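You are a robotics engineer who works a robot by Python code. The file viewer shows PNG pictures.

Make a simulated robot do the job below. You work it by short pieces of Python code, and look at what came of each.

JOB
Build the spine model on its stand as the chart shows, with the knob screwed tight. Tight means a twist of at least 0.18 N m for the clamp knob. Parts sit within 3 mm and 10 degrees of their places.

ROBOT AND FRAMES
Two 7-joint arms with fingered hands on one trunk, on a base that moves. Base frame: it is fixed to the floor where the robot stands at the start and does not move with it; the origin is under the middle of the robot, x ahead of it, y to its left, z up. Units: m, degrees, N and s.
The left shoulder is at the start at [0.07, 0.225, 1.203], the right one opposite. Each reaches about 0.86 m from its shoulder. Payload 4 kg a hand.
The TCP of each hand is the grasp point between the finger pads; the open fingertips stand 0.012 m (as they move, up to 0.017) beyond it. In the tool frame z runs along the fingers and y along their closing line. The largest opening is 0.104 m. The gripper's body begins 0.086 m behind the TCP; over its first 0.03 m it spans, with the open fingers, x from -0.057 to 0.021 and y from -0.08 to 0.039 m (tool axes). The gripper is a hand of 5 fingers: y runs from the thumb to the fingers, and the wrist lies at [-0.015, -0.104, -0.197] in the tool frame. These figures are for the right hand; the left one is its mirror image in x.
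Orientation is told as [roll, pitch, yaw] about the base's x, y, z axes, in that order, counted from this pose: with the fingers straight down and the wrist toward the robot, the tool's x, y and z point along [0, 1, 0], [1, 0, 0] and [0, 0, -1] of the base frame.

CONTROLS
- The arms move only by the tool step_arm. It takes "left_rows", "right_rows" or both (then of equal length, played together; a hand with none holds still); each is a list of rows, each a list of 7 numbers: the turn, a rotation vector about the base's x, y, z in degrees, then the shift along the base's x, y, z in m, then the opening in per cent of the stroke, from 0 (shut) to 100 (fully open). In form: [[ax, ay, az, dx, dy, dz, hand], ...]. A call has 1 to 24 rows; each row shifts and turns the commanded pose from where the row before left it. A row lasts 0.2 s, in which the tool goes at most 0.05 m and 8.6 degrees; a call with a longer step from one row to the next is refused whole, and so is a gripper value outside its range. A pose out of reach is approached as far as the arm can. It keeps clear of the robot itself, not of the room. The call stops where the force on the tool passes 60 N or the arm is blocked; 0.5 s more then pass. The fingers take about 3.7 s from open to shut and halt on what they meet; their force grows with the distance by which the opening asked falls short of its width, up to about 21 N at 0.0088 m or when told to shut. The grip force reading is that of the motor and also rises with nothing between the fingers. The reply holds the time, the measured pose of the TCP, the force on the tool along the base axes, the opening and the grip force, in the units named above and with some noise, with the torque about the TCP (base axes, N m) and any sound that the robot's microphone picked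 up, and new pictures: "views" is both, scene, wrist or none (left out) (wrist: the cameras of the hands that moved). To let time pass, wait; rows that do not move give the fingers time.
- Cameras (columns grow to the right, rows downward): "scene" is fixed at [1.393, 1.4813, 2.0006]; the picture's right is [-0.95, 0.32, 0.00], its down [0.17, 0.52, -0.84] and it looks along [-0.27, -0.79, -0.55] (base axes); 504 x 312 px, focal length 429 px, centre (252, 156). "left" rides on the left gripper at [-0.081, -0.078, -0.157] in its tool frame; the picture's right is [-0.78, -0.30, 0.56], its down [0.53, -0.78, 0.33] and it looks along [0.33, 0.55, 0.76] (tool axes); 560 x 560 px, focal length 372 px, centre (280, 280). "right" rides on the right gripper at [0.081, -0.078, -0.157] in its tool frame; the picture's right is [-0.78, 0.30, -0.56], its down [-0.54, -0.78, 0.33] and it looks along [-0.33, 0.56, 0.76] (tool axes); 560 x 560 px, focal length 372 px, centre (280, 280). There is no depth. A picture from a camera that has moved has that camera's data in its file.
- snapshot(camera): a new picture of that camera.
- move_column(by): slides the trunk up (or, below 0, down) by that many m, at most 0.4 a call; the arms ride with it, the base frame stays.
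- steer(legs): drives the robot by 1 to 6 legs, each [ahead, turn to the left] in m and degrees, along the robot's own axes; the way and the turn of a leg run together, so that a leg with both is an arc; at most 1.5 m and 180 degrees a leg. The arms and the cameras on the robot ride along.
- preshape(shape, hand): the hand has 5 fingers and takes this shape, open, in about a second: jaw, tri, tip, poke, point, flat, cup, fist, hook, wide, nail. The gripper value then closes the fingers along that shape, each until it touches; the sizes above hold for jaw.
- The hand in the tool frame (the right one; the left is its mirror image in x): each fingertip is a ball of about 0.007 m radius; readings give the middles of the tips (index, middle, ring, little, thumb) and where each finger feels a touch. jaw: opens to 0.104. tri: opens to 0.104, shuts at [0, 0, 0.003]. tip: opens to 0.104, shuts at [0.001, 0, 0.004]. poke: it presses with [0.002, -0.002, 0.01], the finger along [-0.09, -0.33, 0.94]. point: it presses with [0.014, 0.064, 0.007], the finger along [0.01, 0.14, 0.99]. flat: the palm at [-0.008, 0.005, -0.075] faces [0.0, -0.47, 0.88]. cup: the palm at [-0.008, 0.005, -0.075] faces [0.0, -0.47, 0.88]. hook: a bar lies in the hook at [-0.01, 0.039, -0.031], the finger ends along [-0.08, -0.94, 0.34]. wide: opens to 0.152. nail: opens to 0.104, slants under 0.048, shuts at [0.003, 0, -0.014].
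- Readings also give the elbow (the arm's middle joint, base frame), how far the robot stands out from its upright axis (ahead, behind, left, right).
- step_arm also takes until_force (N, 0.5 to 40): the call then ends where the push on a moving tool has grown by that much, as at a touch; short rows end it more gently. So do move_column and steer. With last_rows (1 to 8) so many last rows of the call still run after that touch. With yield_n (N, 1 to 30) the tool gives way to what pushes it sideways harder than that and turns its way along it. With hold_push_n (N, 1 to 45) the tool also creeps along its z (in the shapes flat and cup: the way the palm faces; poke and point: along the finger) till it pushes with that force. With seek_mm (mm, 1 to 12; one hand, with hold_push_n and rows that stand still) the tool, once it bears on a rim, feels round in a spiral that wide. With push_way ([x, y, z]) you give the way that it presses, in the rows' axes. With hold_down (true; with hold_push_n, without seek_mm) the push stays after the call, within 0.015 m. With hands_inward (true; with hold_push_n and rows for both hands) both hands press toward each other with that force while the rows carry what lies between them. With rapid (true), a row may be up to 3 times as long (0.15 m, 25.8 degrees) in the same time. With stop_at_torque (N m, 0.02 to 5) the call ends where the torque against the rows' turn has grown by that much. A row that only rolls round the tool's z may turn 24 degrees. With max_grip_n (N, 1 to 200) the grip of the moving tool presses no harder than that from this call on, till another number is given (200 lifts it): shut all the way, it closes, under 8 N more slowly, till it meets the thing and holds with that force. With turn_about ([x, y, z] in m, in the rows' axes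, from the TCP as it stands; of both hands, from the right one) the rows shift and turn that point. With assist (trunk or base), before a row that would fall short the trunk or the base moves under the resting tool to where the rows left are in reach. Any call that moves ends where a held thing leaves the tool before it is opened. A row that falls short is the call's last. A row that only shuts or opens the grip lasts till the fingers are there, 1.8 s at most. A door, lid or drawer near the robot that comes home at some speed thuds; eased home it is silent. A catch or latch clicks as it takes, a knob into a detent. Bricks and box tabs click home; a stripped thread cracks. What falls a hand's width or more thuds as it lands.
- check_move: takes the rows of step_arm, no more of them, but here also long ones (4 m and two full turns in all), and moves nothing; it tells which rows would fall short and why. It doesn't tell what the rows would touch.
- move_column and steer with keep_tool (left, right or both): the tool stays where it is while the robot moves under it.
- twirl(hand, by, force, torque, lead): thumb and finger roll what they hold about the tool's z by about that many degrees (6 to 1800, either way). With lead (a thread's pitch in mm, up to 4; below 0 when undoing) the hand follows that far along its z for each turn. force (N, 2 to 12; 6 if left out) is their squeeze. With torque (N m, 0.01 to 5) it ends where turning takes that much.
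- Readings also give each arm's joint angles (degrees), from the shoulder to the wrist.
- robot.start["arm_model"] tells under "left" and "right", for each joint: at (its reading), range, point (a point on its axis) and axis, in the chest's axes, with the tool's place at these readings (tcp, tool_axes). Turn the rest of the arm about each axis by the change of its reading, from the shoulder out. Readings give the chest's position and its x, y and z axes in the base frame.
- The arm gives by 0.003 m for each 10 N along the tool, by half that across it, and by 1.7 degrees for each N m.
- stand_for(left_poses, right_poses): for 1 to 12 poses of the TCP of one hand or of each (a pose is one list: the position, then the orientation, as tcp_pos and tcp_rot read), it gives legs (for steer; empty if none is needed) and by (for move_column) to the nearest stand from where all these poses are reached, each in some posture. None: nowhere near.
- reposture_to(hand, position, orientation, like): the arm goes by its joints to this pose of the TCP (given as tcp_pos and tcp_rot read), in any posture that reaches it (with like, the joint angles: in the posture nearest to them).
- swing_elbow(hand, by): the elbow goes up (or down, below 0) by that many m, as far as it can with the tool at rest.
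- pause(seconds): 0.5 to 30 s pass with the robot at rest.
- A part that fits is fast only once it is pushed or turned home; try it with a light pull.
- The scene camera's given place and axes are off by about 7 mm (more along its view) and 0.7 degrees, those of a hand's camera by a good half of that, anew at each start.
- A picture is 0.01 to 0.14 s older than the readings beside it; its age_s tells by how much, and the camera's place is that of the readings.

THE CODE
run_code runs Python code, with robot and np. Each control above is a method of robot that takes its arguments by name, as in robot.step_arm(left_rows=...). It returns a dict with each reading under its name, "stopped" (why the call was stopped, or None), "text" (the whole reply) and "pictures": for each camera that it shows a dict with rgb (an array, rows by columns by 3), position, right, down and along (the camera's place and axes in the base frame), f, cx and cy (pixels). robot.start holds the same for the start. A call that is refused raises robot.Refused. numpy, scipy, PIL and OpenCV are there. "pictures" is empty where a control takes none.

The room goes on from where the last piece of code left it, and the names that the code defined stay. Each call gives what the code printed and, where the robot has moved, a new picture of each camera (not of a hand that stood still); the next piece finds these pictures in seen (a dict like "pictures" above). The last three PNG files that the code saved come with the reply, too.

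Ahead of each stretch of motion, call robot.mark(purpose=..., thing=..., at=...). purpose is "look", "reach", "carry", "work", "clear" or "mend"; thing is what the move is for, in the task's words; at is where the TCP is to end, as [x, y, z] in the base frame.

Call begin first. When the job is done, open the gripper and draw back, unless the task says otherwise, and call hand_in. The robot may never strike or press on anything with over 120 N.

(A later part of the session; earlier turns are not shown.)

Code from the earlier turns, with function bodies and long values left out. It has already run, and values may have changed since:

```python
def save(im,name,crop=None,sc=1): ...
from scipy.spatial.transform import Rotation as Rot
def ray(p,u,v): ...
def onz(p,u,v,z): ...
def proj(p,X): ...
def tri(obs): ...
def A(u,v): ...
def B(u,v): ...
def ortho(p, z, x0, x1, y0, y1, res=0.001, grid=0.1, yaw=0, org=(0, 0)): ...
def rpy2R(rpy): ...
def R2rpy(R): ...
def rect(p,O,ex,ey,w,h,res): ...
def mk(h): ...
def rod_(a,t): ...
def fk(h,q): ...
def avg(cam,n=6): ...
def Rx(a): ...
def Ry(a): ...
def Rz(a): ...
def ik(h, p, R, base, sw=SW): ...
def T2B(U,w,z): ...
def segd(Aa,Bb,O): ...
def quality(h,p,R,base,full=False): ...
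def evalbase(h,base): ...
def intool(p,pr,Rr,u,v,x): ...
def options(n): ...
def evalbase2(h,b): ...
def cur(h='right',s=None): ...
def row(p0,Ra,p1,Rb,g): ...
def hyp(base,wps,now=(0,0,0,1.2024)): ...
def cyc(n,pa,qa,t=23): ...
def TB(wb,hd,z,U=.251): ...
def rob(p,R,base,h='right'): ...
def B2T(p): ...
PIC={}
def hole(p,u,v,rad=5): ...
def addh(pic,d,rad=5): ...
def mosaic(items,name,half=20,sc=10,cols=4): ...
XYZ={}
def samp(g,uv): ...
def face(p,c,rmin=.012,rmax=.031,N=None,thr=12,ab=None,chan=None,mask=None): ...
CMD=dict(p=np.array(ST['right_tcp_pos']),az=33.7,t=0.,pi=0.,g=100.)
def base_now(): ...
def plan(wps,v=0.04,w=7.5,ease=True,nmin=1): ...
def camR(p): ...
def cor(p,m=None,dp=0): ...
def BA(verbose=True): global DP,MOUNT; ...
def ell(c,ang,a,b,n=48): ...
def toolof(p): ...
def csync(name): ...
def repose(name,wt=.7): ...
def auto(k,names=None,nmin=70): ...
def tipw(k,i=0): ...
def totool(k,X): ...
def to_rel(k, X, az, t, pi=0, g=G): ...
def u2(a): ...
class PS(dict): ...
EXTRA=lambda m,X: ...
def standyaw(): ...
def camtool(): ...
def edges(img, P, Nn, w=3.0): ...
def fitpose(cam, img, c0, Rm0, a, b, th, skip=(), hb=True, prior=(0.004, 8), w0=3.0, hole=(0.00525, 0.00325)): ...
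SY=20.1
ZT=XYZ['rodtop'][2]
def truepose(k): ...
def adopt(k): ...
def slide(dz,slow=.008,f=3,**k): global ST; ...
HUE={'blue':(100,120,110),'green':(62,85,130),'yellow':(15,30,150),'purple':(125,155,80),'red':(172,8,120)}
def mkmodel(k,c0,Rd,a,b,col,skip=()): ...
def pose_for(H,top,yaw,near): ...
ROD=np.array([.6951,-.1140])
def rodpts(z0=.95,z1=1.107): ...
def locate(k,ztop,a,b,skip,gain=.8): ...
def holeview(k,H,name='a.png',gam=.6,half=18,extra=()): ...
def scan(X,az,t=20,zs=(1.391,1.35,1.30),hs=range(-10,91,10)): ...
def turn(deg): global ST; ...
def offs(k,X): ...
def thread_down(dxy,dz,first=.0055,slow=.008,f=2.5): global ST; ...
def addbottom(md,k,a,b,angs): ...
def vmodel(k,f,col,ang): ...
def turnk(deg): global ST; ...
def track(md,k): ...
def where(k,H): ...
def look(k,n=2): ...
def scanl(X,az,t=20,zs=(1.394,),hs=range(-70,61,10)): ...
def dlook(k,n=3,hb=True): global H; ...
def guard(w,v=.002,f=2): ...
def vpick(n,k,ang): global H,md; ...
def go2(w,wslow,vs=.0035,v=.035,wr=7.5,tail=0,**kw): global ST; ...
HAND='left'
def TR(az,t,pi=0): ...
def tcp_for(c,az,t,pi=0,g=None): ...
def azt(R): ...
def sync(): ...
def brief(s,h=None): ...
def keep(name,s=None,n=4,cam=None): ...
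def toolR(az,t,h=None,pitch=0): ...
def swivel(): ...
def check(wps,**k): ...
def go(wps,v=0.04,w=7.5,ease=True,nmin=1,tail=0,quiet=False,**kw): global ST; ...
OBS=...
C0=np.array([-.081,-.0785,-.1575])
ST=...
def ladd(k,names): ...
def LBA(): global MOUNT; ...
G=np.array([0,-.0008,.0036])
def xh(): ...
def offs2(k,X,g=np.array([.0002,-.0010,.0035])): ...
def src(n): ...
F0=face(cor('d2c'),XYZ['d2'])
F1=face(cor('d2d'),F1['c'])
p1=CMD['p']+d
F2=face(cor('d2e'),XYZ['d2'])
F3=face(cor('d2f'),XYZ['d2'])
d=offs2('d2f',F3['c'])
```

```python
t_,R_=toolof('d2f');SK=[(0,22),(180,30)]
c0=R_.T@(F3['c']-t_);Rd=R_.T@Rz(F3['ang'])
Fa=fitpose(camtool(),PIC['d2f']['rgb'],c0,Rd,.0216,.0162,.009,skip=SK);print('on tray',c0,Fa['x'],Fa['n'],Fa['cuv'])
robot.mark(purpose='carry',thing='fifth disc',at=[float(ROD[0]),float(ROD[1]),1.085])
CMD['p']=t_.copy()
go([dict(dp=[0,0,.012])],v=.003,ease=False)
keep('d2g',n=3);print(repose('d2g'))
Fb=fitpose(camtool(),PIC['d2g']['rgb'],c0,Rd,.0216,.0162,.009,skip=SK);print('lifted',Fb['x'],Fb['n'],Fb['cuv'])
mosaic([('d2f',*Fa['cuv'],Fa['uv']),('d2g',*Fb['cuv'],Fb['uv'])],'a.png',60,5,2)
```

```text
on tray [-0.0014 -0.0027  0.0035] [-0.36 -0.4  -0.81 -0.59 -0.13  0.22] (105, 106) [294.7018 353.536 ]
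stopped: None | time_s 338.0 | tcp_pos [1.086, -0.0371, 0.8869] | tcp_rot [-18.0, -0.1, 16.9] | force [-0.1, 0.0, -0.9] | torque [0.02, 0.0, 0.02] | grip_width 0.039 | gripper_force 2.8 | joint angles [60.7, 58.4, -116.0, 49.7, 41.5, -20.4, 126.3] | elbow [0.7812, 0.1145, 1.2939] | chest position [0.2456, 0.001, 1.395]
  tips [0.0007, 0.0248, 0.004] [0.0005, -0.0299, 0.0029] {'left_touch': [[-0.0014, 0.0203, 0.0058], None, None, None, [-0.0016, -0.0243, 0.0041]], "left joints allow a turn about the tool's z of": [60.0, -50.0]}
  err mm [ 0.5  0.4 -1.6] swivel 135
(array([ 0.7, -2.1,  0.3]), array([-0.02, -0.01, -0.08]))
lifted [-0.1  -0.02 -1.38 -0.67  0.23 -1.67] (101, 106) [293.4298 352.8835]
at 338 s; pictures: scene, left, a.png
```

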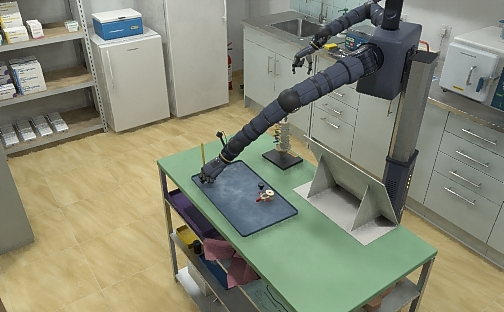

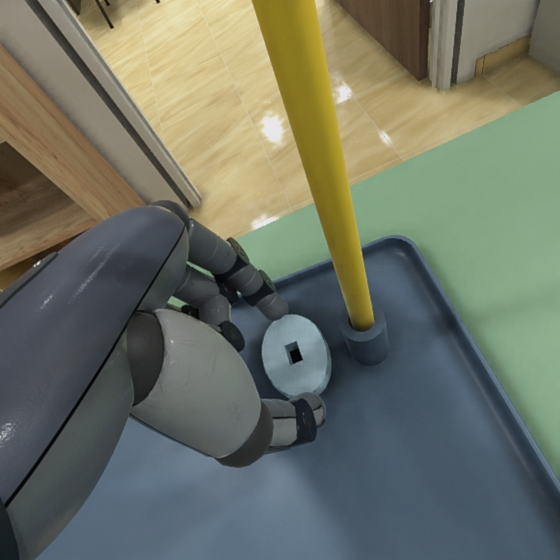

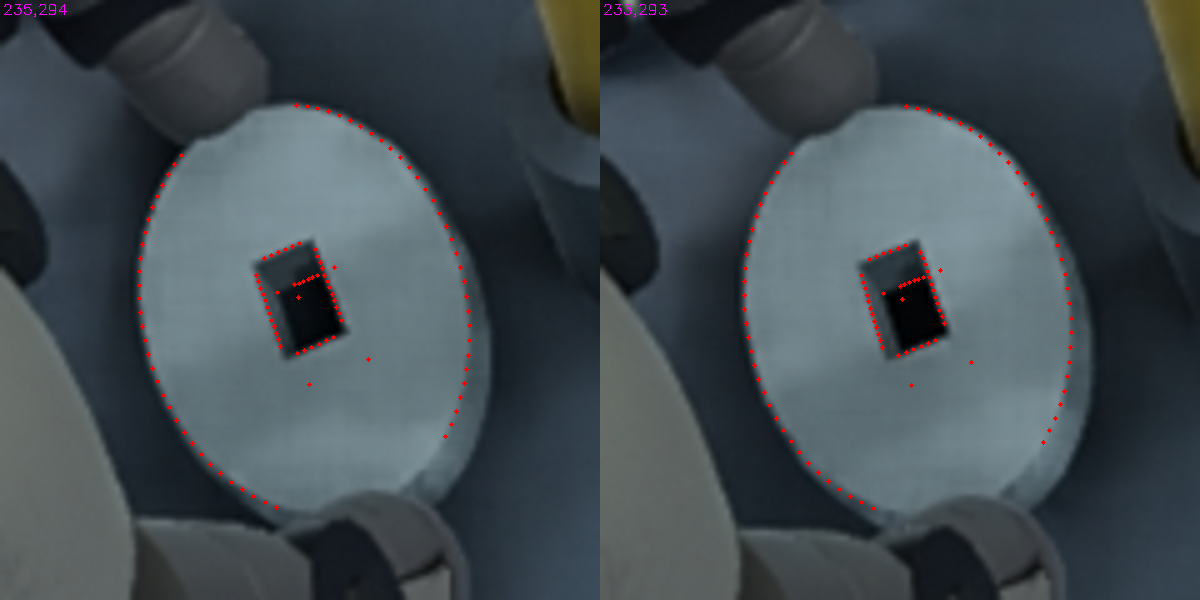

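```python
def slide(dz,slow=.008,f=3,**k):
    global ST
    g=CMD['g'];rows=[];d=dz-slow
    if d>0:
        n=int(np.ceil(d/.02));rows+=[[0,0,0,0,0,-d/n,g]]*n
    n=int(np.ceil(min(slow,dz)/.0016));rows+=[[0,0,0,0,0,-min(slow,dz)/n,g]]*n
    z0=ST[HAND+'_tcp_pos'][2];ST=robot.step_arm(**{HAND+'_rows':rows},until_force=f,**k);brief(ST)
    CMD['p']=CMD['p']+[0,0,ST[HAND+'_tcp_pos'][2]-z0 if ST['stopped'] else -dz]
def thread_down(dxy,dz,first=.0055,slow=.008,f=2.5):
    global ST
    g=CMD['g'];rows=[[0,0,0,float(dxy[0]),float(dxy[1]),-.0003,g]]
    n=int(np.ceil(first/.0011));rows+=[[0,0,0,0,0,-(first-.0003)/n,g]]*n;d=dz-first-slow
    if d>0:
        n=int(np.ceil(d/.025));rows+=[[0,0,0,0,0,-d/n,g]]*n
    s=min(slow,dz-first);n=int(np.ceil(s/.0014));rows+=[[0,0,0,0,0,-s/n,g]]*n
    z0=ST[HAND+'_tcp_pos'][2];ST=robot.step_arm(**{HAND+'_rows':rows},until_force=f);print(len(rows),'rows');brief(ST)
    CMD['p']=CMD['p']+[dxy[0],dxy[1],ST[HAND+'_tcp_pos'][2]-z0 if ST['stopped'] else -dz]
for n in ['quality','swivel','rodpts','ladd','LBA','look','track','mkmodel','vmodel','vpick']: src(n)
print(OBS if len(OBS)<30 else np.array(OBS).shape)
o,dd=ray(camtool(),*Fb['cuv']);up=Fb['R'][:,2];cm=(c0+ (Fb['c']-Fa['c']))*.5+Fb['c']*.5
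H0=dict(c=o+dd*((cm-o)@up)/(dd@up),R=Fb['R'],cuv=Fb['cuv']);H=H0
P=pose_for(H0,[*ROD,1.1335],SY-180,-160);print(P)
W=[dict(p=CMD['p']-.045*u2(5)+[0,0,.045],az=10),dict(p=[.90,-.07,1.09],az=-70),dict(p=[.75,-.105,1.165],az=-140),dict(P,p=P['p']+[0,0,.018])]
check(W+[P])
```

```text
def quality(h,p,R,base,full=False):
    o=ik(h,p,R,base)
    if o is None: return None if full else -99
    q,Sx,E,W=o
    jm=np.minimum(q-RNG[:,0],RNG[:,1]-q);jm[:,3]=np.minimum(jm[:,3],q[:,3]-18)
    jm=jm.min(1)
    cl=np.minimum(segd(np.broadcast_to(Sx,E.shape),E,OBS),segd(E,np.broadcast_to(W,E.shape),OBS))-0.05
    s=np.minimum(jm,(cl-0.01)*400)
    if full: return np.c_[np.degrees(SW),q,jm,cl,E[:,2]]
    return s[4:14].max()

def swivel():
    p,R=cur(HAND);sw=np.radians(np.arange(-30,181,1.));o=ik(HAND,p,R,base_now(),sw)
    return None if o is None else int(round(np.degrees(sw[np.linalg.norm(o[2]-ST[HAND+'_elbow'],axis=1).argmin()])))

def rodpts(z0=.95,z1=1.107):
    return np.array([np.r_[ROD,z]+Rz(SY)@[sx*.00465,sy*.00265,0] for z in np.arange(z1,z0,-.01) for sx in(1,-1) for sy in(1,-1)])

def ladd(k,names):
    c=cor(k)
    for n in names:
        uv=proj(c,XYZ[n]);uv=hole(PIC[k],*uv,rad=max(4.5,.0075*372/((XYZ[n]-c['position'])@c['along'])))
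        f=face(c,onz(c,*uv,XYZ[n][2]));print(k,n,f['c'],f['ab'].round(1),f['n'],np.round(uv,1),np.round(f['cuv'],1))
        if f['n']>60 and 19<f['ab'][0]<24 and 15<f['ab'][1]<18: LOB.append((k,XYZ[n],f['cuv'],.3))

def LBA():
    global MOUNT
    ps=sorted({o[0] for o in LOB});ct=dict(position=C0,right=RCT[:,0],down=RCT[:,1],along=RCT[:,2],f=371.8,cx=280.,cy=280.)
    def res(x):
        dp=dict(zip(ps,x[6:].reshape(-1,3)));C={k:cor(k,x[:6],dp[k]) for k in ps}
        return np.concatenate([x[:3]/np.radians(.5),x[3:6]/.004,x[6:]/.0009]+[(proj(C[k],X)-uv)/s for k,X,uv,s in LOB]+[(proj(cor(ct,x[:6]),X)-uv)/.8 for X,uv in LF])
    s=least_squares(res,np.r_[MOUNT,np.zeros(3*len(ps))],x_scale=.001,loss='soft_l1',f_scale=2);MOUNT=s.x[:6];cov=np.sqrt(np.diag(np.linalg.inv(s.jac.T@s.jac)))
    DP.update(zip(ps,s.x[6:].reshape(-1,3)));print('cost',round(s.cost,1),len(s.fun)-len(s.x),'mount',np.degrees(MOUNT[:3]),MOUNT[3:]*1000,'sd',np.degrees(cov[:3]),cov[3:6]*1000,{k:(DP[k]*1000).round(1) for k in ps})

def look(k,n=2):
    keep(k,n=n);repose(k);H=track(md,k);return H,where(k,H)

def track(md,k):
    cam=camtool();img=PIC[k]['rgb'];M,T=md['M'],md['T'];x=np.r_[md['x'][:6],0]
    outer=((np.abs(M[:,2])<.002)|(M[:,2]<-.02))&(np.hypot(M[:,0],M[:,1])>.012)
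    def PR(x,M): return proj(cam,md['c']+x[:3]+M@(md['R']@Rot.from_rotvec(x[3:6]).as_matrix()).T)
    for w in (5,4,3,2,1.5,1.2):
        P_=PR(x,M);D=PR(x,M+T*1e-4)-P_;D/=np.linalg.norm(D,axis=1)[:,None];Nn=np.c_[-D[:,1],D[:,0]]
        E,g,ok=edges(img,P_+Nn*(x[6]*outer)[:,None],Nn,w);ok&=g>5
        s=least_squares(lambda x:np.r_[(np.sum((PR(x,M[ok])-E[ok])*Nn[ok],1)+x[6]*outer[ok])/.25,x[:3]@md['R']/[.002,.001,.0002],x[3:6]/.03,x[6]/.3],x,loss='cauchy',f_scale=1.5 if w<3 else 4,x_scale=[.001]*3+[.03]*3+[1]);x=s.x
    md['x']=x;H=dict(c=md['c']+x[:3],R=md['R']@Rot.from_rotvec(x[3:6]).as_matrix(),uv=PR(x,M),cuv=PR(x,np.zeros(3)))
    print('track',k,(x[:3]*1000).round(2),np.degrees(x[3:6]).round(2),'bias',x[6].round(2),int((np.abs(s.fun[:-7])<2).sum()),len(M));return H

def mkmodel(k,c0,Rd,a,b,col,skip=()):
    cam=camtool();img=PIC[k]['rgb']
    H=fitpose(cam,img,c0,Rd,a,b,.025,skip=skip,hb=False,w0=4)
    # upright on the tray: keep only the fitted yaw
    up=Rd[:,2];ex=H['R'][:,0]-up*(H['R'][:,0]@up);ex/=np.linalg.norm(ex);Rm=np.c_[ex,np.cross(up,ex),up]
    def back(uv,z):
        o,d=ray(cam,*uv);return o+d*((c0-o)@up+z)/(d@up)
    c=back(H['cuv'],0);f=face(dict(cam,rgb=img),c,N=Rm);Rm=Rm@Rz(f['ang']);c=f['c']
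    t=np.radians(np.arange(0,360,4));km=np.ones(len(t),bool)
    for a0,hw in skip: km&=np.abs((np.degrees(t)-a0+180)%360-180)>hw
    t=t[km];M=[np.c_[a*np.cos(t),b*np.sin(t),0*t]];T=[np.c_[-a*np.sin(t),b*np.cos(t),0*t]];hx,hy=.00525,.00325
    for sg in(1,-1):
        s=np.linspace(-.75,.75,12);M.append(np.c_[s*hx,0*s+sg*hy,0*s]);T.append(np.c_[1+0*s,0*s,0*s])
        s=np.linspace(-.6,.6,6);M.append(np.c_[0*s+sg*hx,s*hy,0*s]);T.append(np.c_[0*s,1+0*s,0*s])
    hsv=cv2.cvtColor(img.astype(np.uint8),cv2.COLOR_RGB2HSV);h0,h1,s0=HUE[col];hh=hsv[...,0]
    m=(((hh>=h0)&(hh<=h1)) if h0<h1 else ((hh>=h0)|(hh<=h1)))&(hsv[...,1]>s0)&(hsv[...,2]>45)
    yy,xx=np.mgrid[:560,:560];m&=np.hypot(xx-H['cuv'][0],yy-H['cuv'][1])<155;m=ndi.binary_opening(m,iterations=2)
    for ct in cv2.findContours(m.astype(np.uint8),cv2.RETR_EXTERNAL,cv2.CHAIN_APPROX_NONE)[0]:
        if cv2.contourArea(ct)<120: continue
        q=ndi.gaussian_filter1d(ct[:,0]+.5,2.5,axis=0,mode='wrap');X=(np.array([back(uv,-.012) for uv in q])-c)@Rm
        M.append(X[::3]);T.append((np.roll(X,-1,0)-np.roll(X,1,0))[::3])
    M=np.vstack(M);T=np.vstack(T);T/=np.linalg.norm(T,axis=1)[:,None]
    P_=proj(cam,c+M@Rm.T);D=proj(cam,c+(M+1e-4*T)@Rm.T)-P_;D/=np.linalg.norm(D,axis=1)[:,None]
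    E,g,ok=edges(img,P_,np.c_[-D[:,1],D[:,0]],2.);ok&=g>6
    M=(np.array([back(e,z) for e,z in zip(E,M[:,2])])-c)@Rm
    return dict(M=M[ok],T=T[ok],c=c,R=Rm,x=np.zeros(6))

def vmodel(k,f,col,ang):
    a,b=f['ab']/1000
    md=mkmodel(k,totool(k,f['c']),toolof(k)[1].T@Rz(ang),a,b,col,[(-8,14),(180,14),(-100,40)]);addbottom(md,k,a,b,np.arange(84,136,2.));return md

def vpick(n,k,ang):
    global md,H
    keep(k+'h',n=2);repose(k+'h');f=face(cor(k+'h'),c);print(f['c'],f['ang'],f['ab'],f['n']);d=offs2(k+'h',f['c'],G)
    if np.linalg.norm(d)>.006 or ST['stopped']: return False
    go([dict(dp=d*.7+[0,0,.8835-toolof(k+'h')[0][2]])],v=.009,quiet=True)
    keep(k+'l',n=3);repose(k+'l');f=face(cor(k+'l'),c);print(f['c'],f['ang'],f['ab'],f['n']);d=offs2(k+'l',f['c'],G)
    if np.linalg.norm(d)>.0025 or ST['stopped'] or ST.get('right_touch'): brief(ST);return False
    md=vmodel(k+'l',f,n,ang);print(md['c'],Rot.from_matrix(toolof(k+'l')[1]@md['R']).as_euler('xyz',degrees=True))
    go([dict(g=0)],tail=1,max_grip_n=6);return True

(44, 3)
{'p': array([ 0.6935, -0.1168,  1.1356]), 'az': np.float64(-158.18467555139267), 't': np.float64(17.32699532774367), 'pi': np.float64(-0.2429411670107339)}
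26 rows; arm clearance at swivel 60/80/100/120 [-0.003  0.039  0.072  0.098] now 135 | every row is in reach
at 338 s; pictures: scene
```

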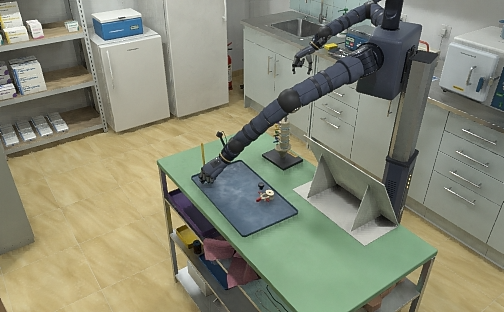

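```python
def handpts():
    X=[[x,y,z] for x in np.linspace(-.024,.058,5) for y in np.linspace(-.08,.065,7) for z in np.linspace(-.129,-.04,4)]
    X+=[[x,y,z] for x in(-.008,.008) for y in(-.045,0,.045) for z in(-.02,.01)]
    X+=[list(C0+.02*np.array(d)) for d in np.r_[np.eye(3),-np.eye(3)]]
    X+=[list(np.array([.015,-.104,-.197])+.04*np.array(d)) for d in np.r_[np.eye(3),-np.eye(3)]]
    return np.array(X)
HP=handpts()
NERVE=np.linspace([1.0894,-.0766,.87],[1.0893,-.0793,1.0555],40)
STAND=np.linspace([*ROD,.9],[*ROD,ZT],40)
def hclear(wps,obs,**k):
    rows,Y,Rs=plan(wps,**k);return np.array([np.linalg.norm((y[:3]+HP@R.T)[:,None]-obs[None],axis=2).min() for y,R in zip(Y,Rs)]).round(3)
cn=hclear(W,NERVE,v=.03,w=6.5);print(cn,hclear(W,STAND),hclear(W,np.array(OBS)))
if cn[3:].min()>.025:
    go2(W,[dict(p=P['p']+[0,0,.004])],v=.03,wr=6.5)
    X=dlook('d2h');holeview('d2h',H,half=22)
    p=cor('d2h');im=PIC['d2h']['rgb'];mosaic([('d2h',*H['cuv'],proj(p,rodpts()))],'b.png',120,4,1)
```

```text
[0.029 0.031 0.035 0.033 0.027 0.029 0.038 0.049 0.055 0.059 0.06  0.06  0.066 0.078 0.093 0.111 0.132 0.152 0.17  0.186 0.199 0.208 0.215 0.223 0.234 0.246
 0.26  0.276 0.294 0.316 0.327] [0.254 0.245 0.228 0.223 0.215 0.205 0.201 0.201 0.203 0.204 0.207 0.207 0.206 0.2   0.188 0.174 0.156 0.137 0.118 0.099 0.082 0.066 0.052 0.042 0.039 0.029
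 0.023] [0.03  0.032 0.035 0.028 0.027 0.039 0.05  0.057 0.059 0.058 0.063 0.074 0.092 0.113 0.137 0.159 0.157 0.137 0.118 0.099 0.082 0.066 0.052 0.042 0.039 0.028
 0.023]
stopped: None | time_s 345.8 | tcp_pos [0.6937, -0.117, 1.1373] | tcp_rot [-17.6, -0.4, -158.1] | force [0.5, 0.6, -0.2] | torque [0.01, 0.03, -0.03] | grip_width 0.0394 | gripper_force 3.0 | joint angles [88.2, 69.7, -101.0, 104.3, 127.4, -82.0, -71.7] | elbow [0.7896, 0.1557, 1.3864] | chest position [0.2466, -0.0003, 1.3947]
  tips [0.0007, 0.0248, 0.004] [0.0001, -0.0296, 0.0033] {'left_touch': [[-0.0012, 0.0207, 0.0037], None, None, None, [-0.0003, -0.0249, 0.0046]], "left joints allow a turn about the tool's z of": [120.0, -210.0]}
  err mm [ 0.2 -0.2 -2.3] swivel 98
disc [ 0.32  0.67  1.36 -0.49 -1.01  0.29] (93, 106) [293.9659 352.4928]
part top [ 0.6948 -0.114   1.1355] off mm [-0.3 -0. ] rpy [  -0.3   -0.1 -159.8]
stud top rel. to part top -16.2 part [ 0.6948 -0.114   1.1355] [  -0.3   -0.1 -159.8]
at 346 s; pictures: scene, left, a.png, b.png
```

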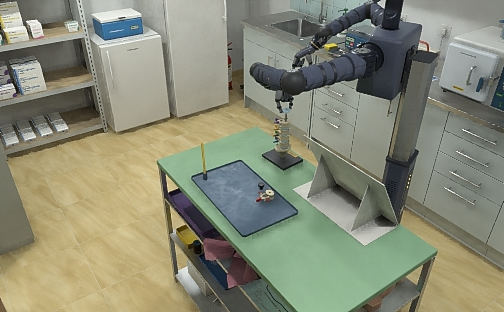

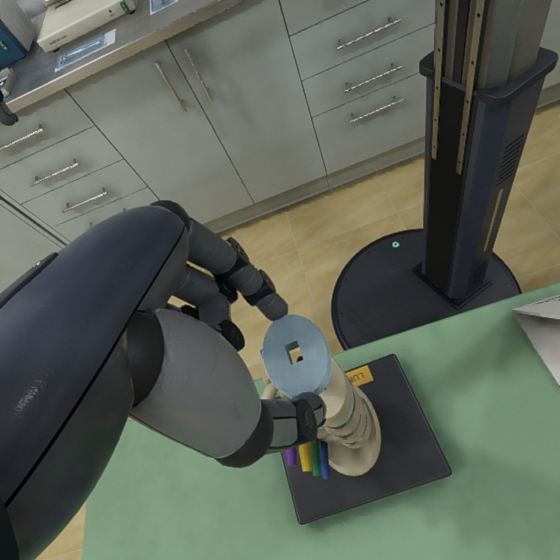

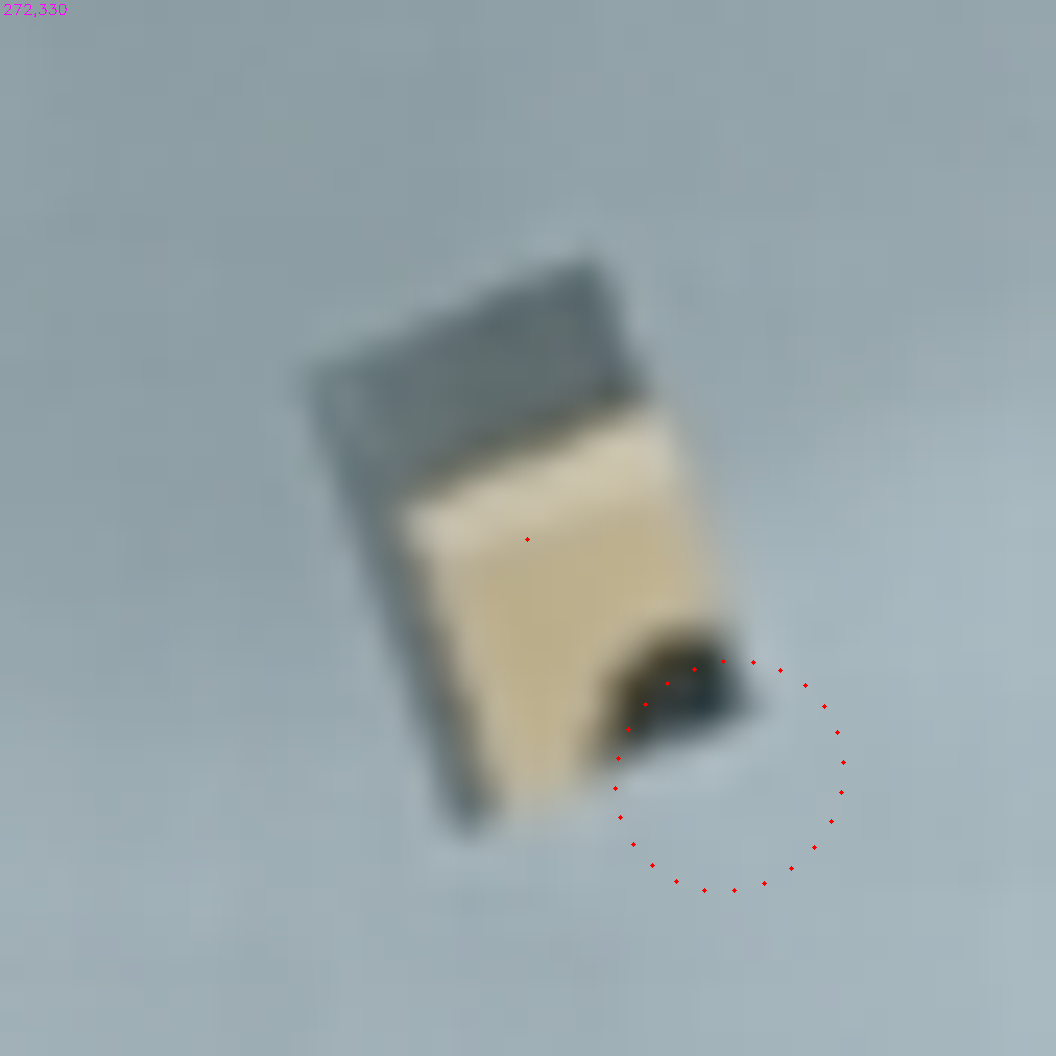

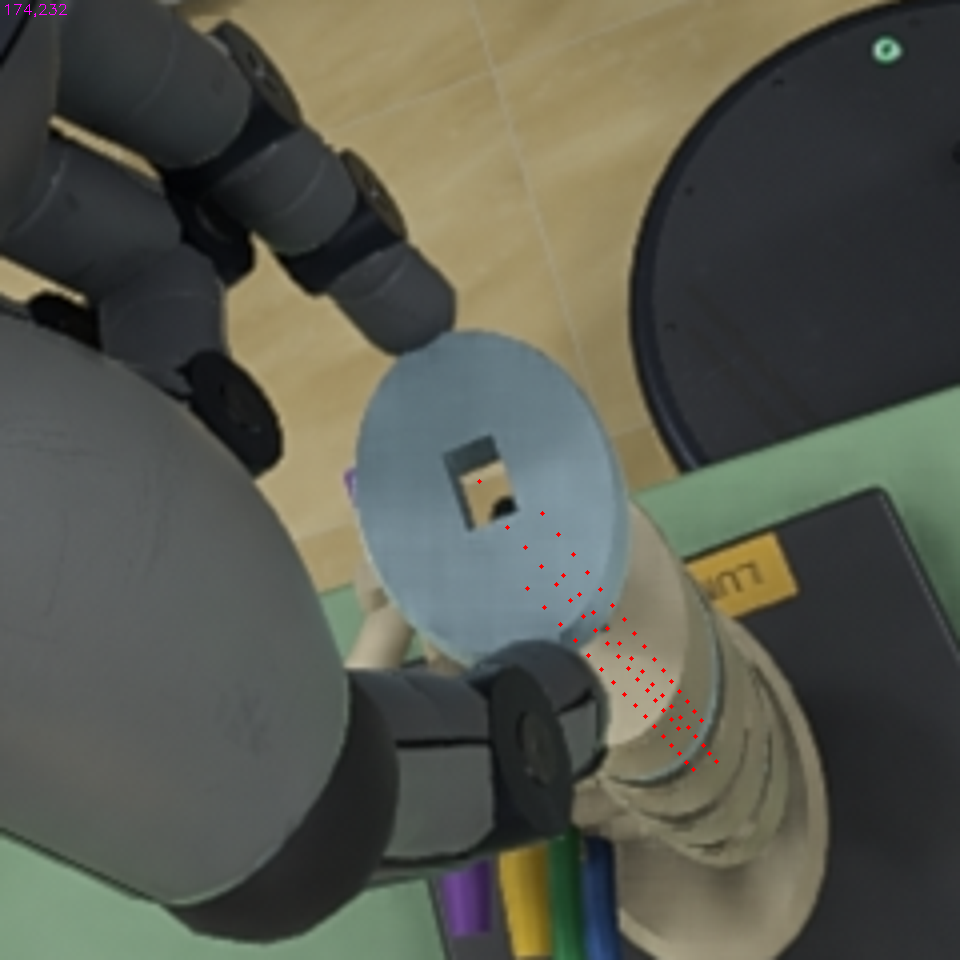

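```python
guard([dict(dp=.0004*u2(-160)+[0,0,-.0150])],v=.002,f=2)
X=dlook('d2i',hb=False);holeview('d2i',H,half=22)
```

```text
stopped: None | time_s 347.7 | tcp_pos [0.6951, -0.1157, 1.1222] | tcp_rot [-17.7, -0.3, -158.0] | force [0.5, -0.6, -0.2] | torque [0.03, 0.03, 0.0] | grip_width 0.0394 | gripper_force 3.2 | joint angles [86.3, 69.2, -101.4, 103.6, 126.5, -80.5, -73.0] | elbow [0.7903, 0.1505, 1.3831] | chest position [0.2465, -0.0005, 1.3947]
  tips [0.0007, 0.0248, 0.004] [0.0001, -0.0296, 0.0033] {'left_touch': [[-0.0012, 0.0194, 0.0039], None, None, None, [-0.0008, -0.0254, 0.0039]], "left joints allow a turn about the tool's z of": [120.0, -210.0]}
  err mm [ 1.9  1.2 -2.4] swivel 99
disc [-1.23 -0.95 -2.05 -0.15  2.47 -0.19] (90, 100) [293.7736 352.6605]
part top [ 0.6959 -0.113   1.1199] off mm [0.8 1. ] rpy [  -0.3   -0.1 -159.8]
stud top rel. to part top -0.6 part [ 0.6959 -0.113   1.1199] [  -0.3   -0.1 -159.8]
at 348 s; pictures: scene, left, a.png
```

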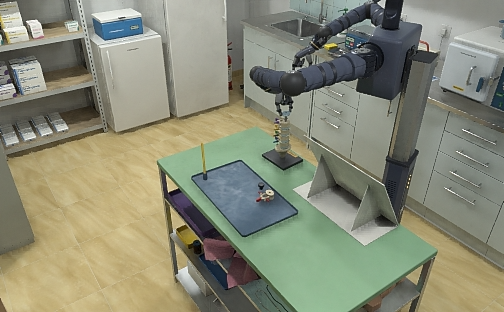

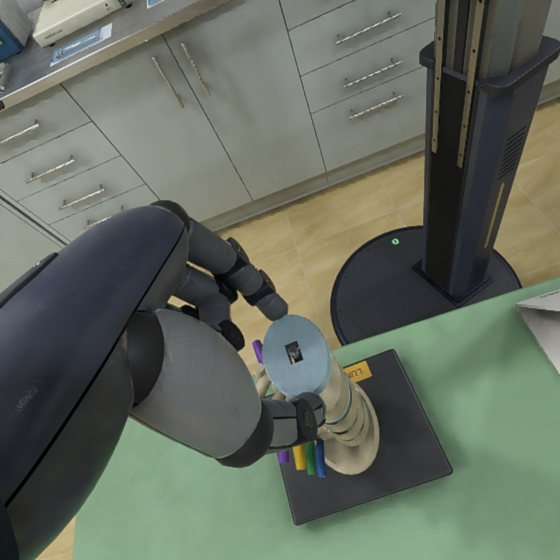

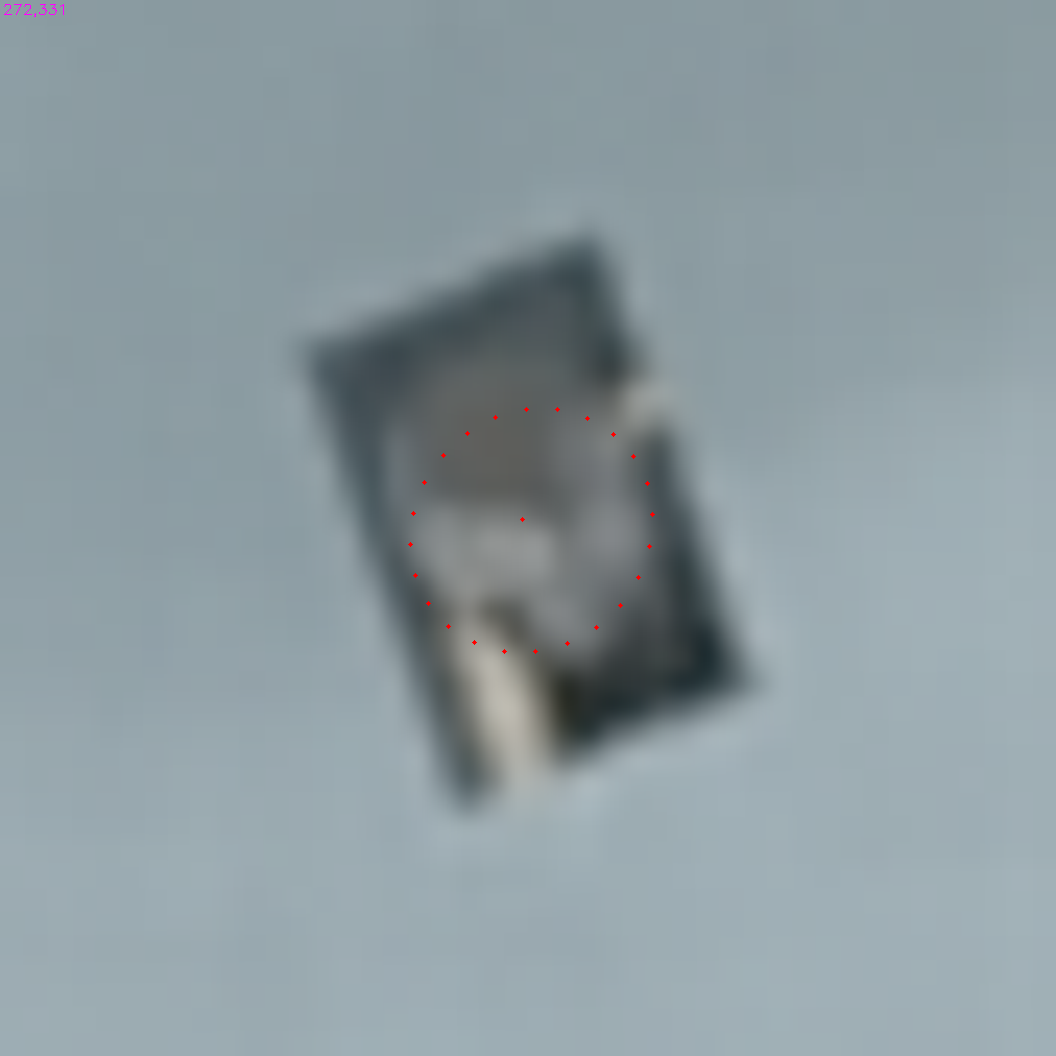

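```python
thread_down(.0008*u2(-160)[:2],.0395,first=.0065,slow=.009,f=2.5)
X=dlook('d2j',hb=False)
save(PIC['d2j']['rgb'],'a.png',(200,250,420,470),4)
```

```text
15 rows
stopped: stopped in row 15 (left hand): the force on the tool changed by as much as was asked; the commanded pose now lies on the row's line, as far along as the tool got | time_s 352.0 | tcp_pos [0.6928, -0.1158, 1.085] | tcp_rot [-17.7, -0.3, -158.1] | force [0.4, -0.7, 1.2] | torque [0.01, -0.01, 0.0] | grip_width 0.0399 | gripper_force 2.6 | joint angles [81.7, 67.7, -102.1, 101.5, 124.7, -77.0, -76.0] | elbow [0.7894, 0.1472, 1.3709] | chest position [0.2463, -0.0008, 1.3947]
  tips [0.0007, 0.0248, 0.004] [0.0001, -0.0296, 0.0033] {'left_touch': [[-0.0006, 0.0205, 0.0045], None, None, None, [-0.0022, -0.0241, 0.0041]], "left joints allow a turn about the tool's z of": [120.0, -210.0]}
disc [-0.92 -0.25 -1.01 -0.87  0.96  0.64] (66, 100) [293.967  352.0683]
part top [ 0.6943 -0.1134  1.0831] off mm [-0.8  0.6] rpy [  -0.3   -0.  -159.8]
at 352 s; pictures: scene, left, a.png
```

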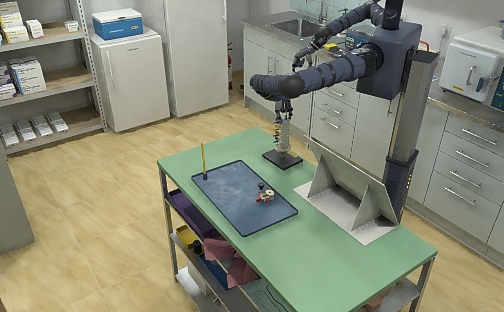

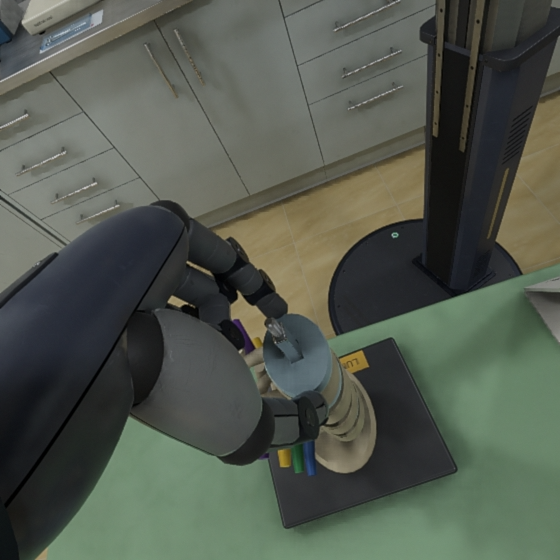

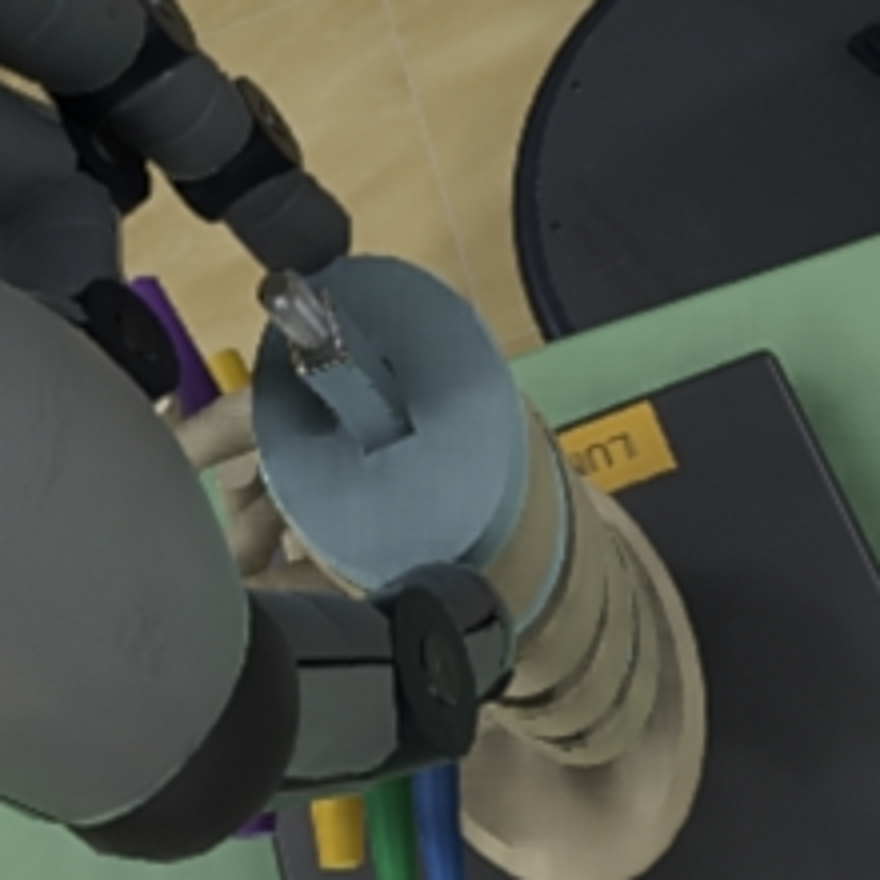

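```python
print(list(PIC.keys()))
for k in list(PIC.keys())[-24:]:
    try: print(k,PIC[k]['tcp'],Rot.from_matrix(PIC[k]['R']@np.array([[0,1,0],[1,0,0],[0,0,-1]])).as_euler('xyz',degrees=True).round(1))
    except Exception as e: print(k,e)
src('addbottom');print(HUE,XYZ.keys(),XYZ.get('red'),G);print(np.array(OBS)[::3])
for t in (3,10,14):
    f=quality('left',np.array([.859,.137,.8835]),TR(-75.5,t),base_now(),True);print(t,f[6:16].round(2))
```

```text
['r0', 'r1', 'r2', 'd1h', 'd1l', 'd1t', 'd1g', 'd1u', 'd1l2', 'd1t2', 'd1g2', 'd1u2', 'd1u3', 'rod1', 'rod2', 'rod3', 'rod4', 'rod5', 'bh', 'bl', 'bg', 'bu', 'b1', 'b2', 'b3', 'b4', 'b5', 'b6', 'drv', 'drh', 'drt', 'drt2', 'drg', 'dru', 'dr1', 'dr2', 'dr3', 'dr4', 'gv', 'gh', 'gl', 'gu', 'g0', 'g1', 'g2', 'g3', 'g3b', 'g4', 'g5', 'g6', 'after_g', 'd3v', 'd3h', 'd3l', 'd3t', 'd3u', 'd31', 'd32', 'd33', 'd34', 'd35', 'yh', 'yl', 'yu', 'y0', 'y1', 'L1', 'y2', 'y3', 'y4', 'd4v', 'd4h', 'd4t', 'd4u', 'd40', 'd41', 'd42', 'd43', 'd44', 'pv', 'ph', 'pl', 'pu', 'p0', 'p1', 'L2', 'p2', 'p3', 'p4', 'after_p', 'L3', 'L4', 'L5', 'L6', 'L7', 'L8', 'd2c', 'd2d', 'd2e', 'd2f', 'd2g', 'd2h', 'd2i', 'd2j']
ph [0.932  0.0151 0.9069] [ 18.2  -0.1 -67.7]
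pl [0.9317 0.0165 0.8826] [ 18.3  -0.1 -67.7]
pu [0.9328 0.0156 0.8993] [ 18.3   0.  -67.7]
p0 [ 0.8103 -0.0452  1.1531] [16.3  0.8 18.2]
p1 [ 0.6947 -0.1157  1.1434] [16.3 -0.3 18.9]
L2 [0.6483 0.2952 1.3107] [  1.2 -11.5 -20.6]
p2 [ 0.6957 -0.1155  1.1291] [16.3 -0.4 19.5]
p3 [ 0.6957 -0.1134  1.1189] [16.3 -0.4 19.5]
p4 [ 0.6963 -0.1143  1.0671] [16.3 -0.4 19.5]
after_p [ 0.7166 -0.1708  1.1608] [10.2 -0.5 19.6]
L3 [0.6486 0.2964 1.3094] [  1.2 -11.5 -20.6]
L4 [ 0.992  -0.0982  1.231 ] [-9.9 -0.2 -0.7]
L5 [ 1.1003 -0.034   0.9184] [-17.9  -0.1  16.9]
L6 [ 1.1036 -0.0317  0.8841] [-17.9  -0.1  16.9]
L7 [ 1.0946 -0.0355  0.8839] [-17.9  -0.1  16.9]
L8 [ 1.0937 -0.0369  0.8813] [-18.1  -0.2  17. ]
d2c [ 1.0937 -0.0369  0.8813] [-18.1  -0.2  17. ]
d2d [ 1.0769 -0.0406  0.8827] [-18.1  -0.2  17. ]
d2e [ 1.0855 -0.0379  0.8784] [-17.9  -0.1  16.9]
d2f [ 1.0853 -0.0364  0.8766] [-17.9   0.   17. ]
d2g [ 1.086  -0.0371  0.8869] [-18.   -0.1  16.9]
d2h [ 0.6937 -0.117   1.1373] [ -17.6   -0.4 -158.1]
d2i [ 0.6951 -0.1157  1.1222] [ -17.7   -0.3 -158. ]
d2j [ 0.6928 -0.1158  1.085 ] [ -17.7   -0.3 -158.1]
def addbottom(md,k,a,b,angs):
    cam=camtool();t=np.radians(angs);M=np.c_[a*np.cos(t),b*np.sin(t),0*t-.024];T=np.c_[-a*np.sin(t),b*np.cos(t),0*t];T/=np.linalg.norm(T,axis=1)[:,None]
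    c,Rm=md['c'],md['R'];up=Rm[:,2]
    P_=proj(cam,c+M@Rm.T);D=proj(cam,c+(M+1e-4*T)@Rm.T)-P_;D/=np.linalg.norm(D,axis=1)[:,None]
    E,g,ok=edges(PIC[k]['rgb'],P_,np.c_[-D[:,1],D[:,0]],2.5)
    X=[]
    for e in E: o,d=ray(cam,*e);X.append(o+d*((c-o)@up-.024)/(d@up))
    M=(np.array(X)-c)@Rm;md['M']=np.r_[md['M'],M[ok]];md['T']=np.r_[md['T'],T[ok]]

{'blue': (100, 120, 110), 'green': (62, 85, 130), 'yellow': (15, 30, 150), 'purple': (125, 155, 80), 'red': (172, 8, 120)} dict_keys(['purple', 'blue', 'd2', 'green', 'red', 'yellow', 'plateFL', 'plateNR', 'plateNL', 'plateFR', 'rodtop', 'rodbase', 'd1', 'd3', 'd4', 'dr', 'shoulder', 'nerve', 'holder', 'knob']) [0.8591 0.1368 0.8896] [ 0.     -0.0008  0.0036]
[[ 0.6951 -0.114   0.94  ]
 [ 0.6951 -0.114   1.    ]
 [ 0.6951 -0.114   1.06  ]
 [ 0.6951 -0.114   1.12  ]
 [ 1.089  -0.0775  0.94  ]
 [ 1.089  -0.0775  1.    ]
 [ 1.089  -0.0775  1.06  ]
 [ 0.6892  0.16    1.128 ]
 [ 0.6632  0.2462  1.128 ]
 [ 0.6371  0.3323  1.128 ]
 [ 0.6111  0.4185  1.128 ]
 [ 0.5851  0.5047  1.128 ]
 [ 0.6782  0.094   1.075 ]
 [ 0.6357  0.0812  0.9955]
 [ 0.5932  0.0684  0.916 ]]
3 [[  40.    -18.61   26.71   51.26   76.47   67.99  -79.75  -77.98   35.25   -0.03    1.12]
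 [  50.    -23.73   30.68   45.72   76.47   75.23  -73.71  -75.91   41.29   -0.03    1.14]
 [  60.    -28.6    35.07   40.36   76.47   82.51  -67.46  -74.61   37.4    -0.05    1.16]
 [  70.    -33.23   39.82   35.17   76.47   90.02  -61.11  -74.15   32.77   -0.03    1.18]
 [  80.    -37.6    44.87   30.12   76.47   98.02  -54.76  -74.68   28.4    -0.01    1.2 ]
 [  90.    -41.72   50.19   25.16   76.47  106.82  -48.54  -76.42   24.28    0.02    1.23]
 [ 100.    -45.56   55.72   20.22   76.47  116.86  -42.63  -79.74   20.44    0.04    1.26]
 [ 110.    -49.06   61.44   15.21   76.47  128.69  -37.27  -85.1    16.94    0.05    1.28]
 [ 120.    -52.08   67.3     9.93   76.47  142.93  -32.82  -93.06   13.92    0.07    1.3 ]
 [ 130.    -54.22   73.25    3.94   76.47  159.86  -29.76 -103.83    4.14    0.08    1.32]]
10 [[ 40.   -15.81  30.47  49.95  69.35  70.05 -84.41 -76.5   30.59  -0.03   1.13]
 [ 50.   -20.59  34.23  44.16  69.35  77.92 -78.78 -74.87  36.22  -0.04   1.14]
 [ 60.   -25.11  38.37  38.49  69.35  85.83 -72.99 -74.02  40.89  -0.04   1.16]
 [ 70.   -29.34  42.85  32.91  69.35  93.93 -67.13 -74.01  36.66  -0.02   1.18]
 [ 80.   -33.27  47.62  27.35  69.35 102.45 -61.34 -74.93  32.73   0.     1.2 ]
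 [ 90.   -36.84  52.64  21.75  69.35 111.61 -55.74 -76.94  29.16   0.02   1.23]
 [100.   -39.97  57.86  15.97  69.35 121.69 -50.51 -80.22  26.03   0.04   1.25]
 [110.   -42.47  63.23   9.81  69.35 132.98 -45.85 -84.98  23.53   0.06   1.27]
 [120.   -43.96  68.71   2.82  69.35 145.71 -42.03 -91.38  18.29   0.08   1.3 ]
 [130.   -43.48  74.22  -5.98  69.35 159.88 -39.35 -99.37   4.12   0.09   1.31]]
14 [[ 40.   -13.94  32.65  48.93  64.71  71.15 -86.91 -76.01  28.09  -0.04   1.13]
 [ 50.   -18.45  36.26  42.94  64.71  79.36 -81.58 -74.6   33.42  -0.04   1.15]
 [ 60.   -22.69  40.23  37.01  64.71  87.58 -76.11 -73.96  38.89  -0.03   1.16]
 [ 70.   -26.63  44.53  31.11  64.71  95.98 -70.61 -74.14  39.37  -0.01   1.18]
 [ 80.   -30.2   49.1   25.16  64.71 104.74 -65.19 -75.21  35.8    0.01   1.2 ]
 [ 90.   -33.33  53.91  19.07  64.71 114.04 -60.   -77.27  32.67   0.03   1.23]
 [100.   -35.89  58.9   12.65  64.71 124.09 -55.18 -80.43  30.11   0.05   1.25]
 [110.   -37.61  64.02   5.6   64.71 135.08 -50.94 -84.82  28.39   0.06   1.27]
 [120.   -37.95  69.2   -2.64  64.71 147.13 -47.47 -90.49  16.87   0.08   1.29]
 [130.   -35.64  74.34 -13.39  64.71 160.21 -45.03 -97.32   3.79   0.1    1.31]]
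at 352 s; pictures: none, as the robot has not moved
```

```python
CMD['p']=toolof('d2j')[0].copy()
robot.mark(purpose='clear',thing='fifth disc',at=[float(CMD['p'][0]),float(CMD['p'][1]),1.145])
go([dict(g=53)],quiet=True)
c=XYZ['red'].copy();pg=tcp_for(c-[0,0,.0095],-75.5,18);print(pg)
W=[dict(dp=[0,0,.05]),dict(p=[.73,-.075,1.16],az=-150),dict(p=[.84,.06,1.09],az=-105),dict(p=pg+[0.004,-.006,.085],az=-78,t=18,pi=0)]
ok=check(W);print(hclear(W,np.array(OBS)))
if ok:
    robot.mark(purpose='reach',thing='red vertebra L1',at=[float(x) for x in pg])
    go(W,v=.035)
    keep('rv',n=3);print(repose('rv'))
    p=cor('rv');mosaic([('rv',*proj(p,c),[proj(p,XYZ['knob'])])],'a.png',120,4,1)
```

```text
[0.8604 0.1363 0.8835]
14 rows; arm clearance at swivel 60/80/100/120 [0.007 0.053 0.1   0.136] now 101 | every row is in reach
[0.007 0.007 0.011 0.029 0.04  0.066 0.093 0.114 0.127 0.128 0.13  0.138 0.141 0.126 0.121]
stopped: None | time_s 357.0 | tcp_pos [0.8655, 0.1316, 0.968] | tcp_rot [-18.1, -0.3, -77.9] | force [0.6, 0.5, -0.4] | torque [0.04, -0.01, -0.04] | grip_width 0.055 | gripper_force 0.1 | joint angles [95.3, 97.9, -145.7, 72.7, 165.2, -50.7, -92.7] | elbow [0.7105, 0.3054, 1.374] | chest position [0.2464, 0.0002, 1.395]
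  tips [-0.0005, 0.0343, 0.0038] [0.0003, -0.0356, 0.0031] {"left joints allow a turn about the tool's z of": [0.0, -40.0]}
  err mm [ 1.1  1.3 -0.5] swivel 134
(array([-0.1, -2.2, -0.3]), array([ 0.06, -0.  , -0.12]))
at 357 s; pictures: scene, left, a.png
```

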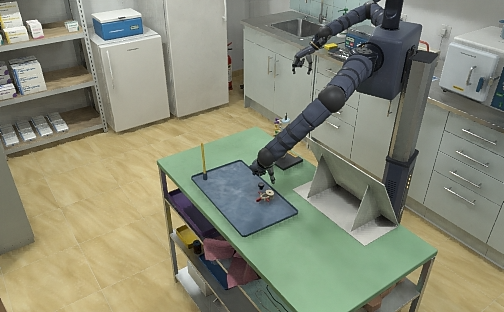

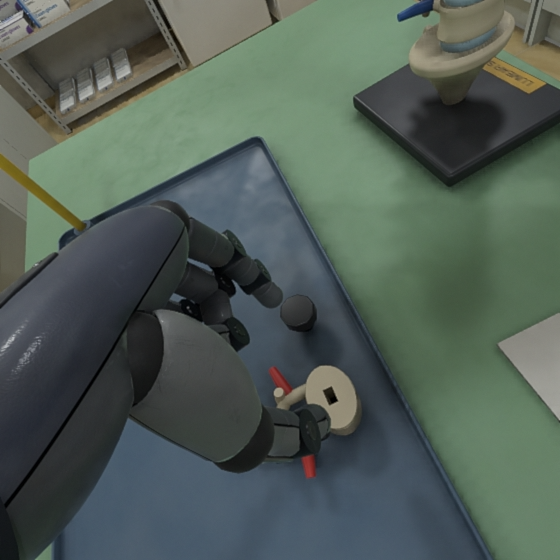

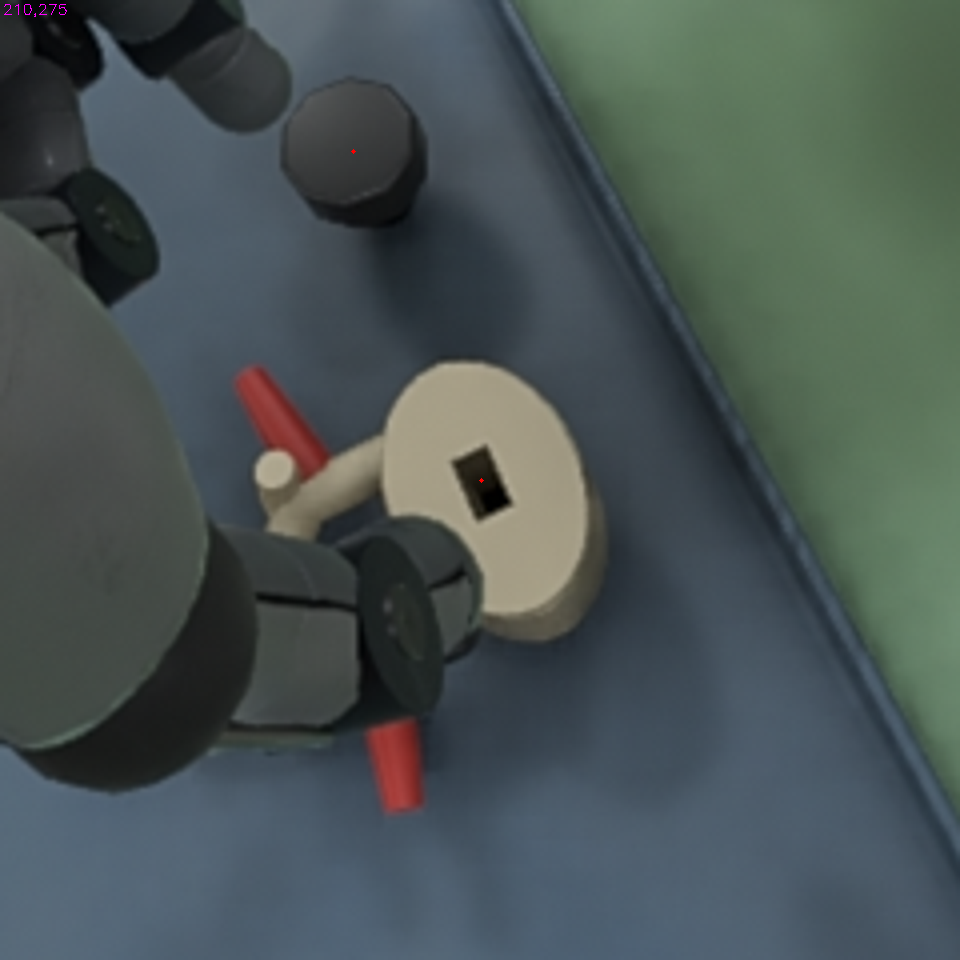

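```python
def vmodel(k,f,col,ang):
    a,b=f['ab']/1000
    md=mkmodel(k,totool(k,f['c']),toolof(k)[1].T@Rz(ang),a,b,col,[(8,14),(180,14),(100,40)]);addbottom(md,k,a,b,-np.arange(84,136,2.));return md
f=face(cor('rv'),c);print(f['c'],f['ang'],f['ab'],f['n'])
W=[dict(p=pg+[0,0,.024],az=-75.5,g=50)]
ok=check(W+[dict(p=pg)])
if ok:
    go(W,v=.02)
    keep('rh',n=3);print(repose('rh'));f=face(cor('rh'),c);print(f['c'],f['ang'],f['ab'],f['n']);d=offs2('rh',f['c'],G)
    mosaic([('rh',*f['cuv'],f['uv'])],'a.png',120,4,1)
```

```text
[0.8592 0.1371 0.8896] -76.25463089706327 [20.9632 16.1909] 95
4 rows; arm clearance at swivel 60/80/100/120 [-0.026  0.009  0.048  0.083] now 134 | left hand would fall short: row 1, 2, 3, 4 (row 1: joint 3, 5 at its end (1 is at the shoulder); short by 0.012 m and 1.0 degrees; another posture of the arm reaches the last pose; with assist the robot looks for a place from which the rows are in reach)
at 357 s; pictures: scene
```

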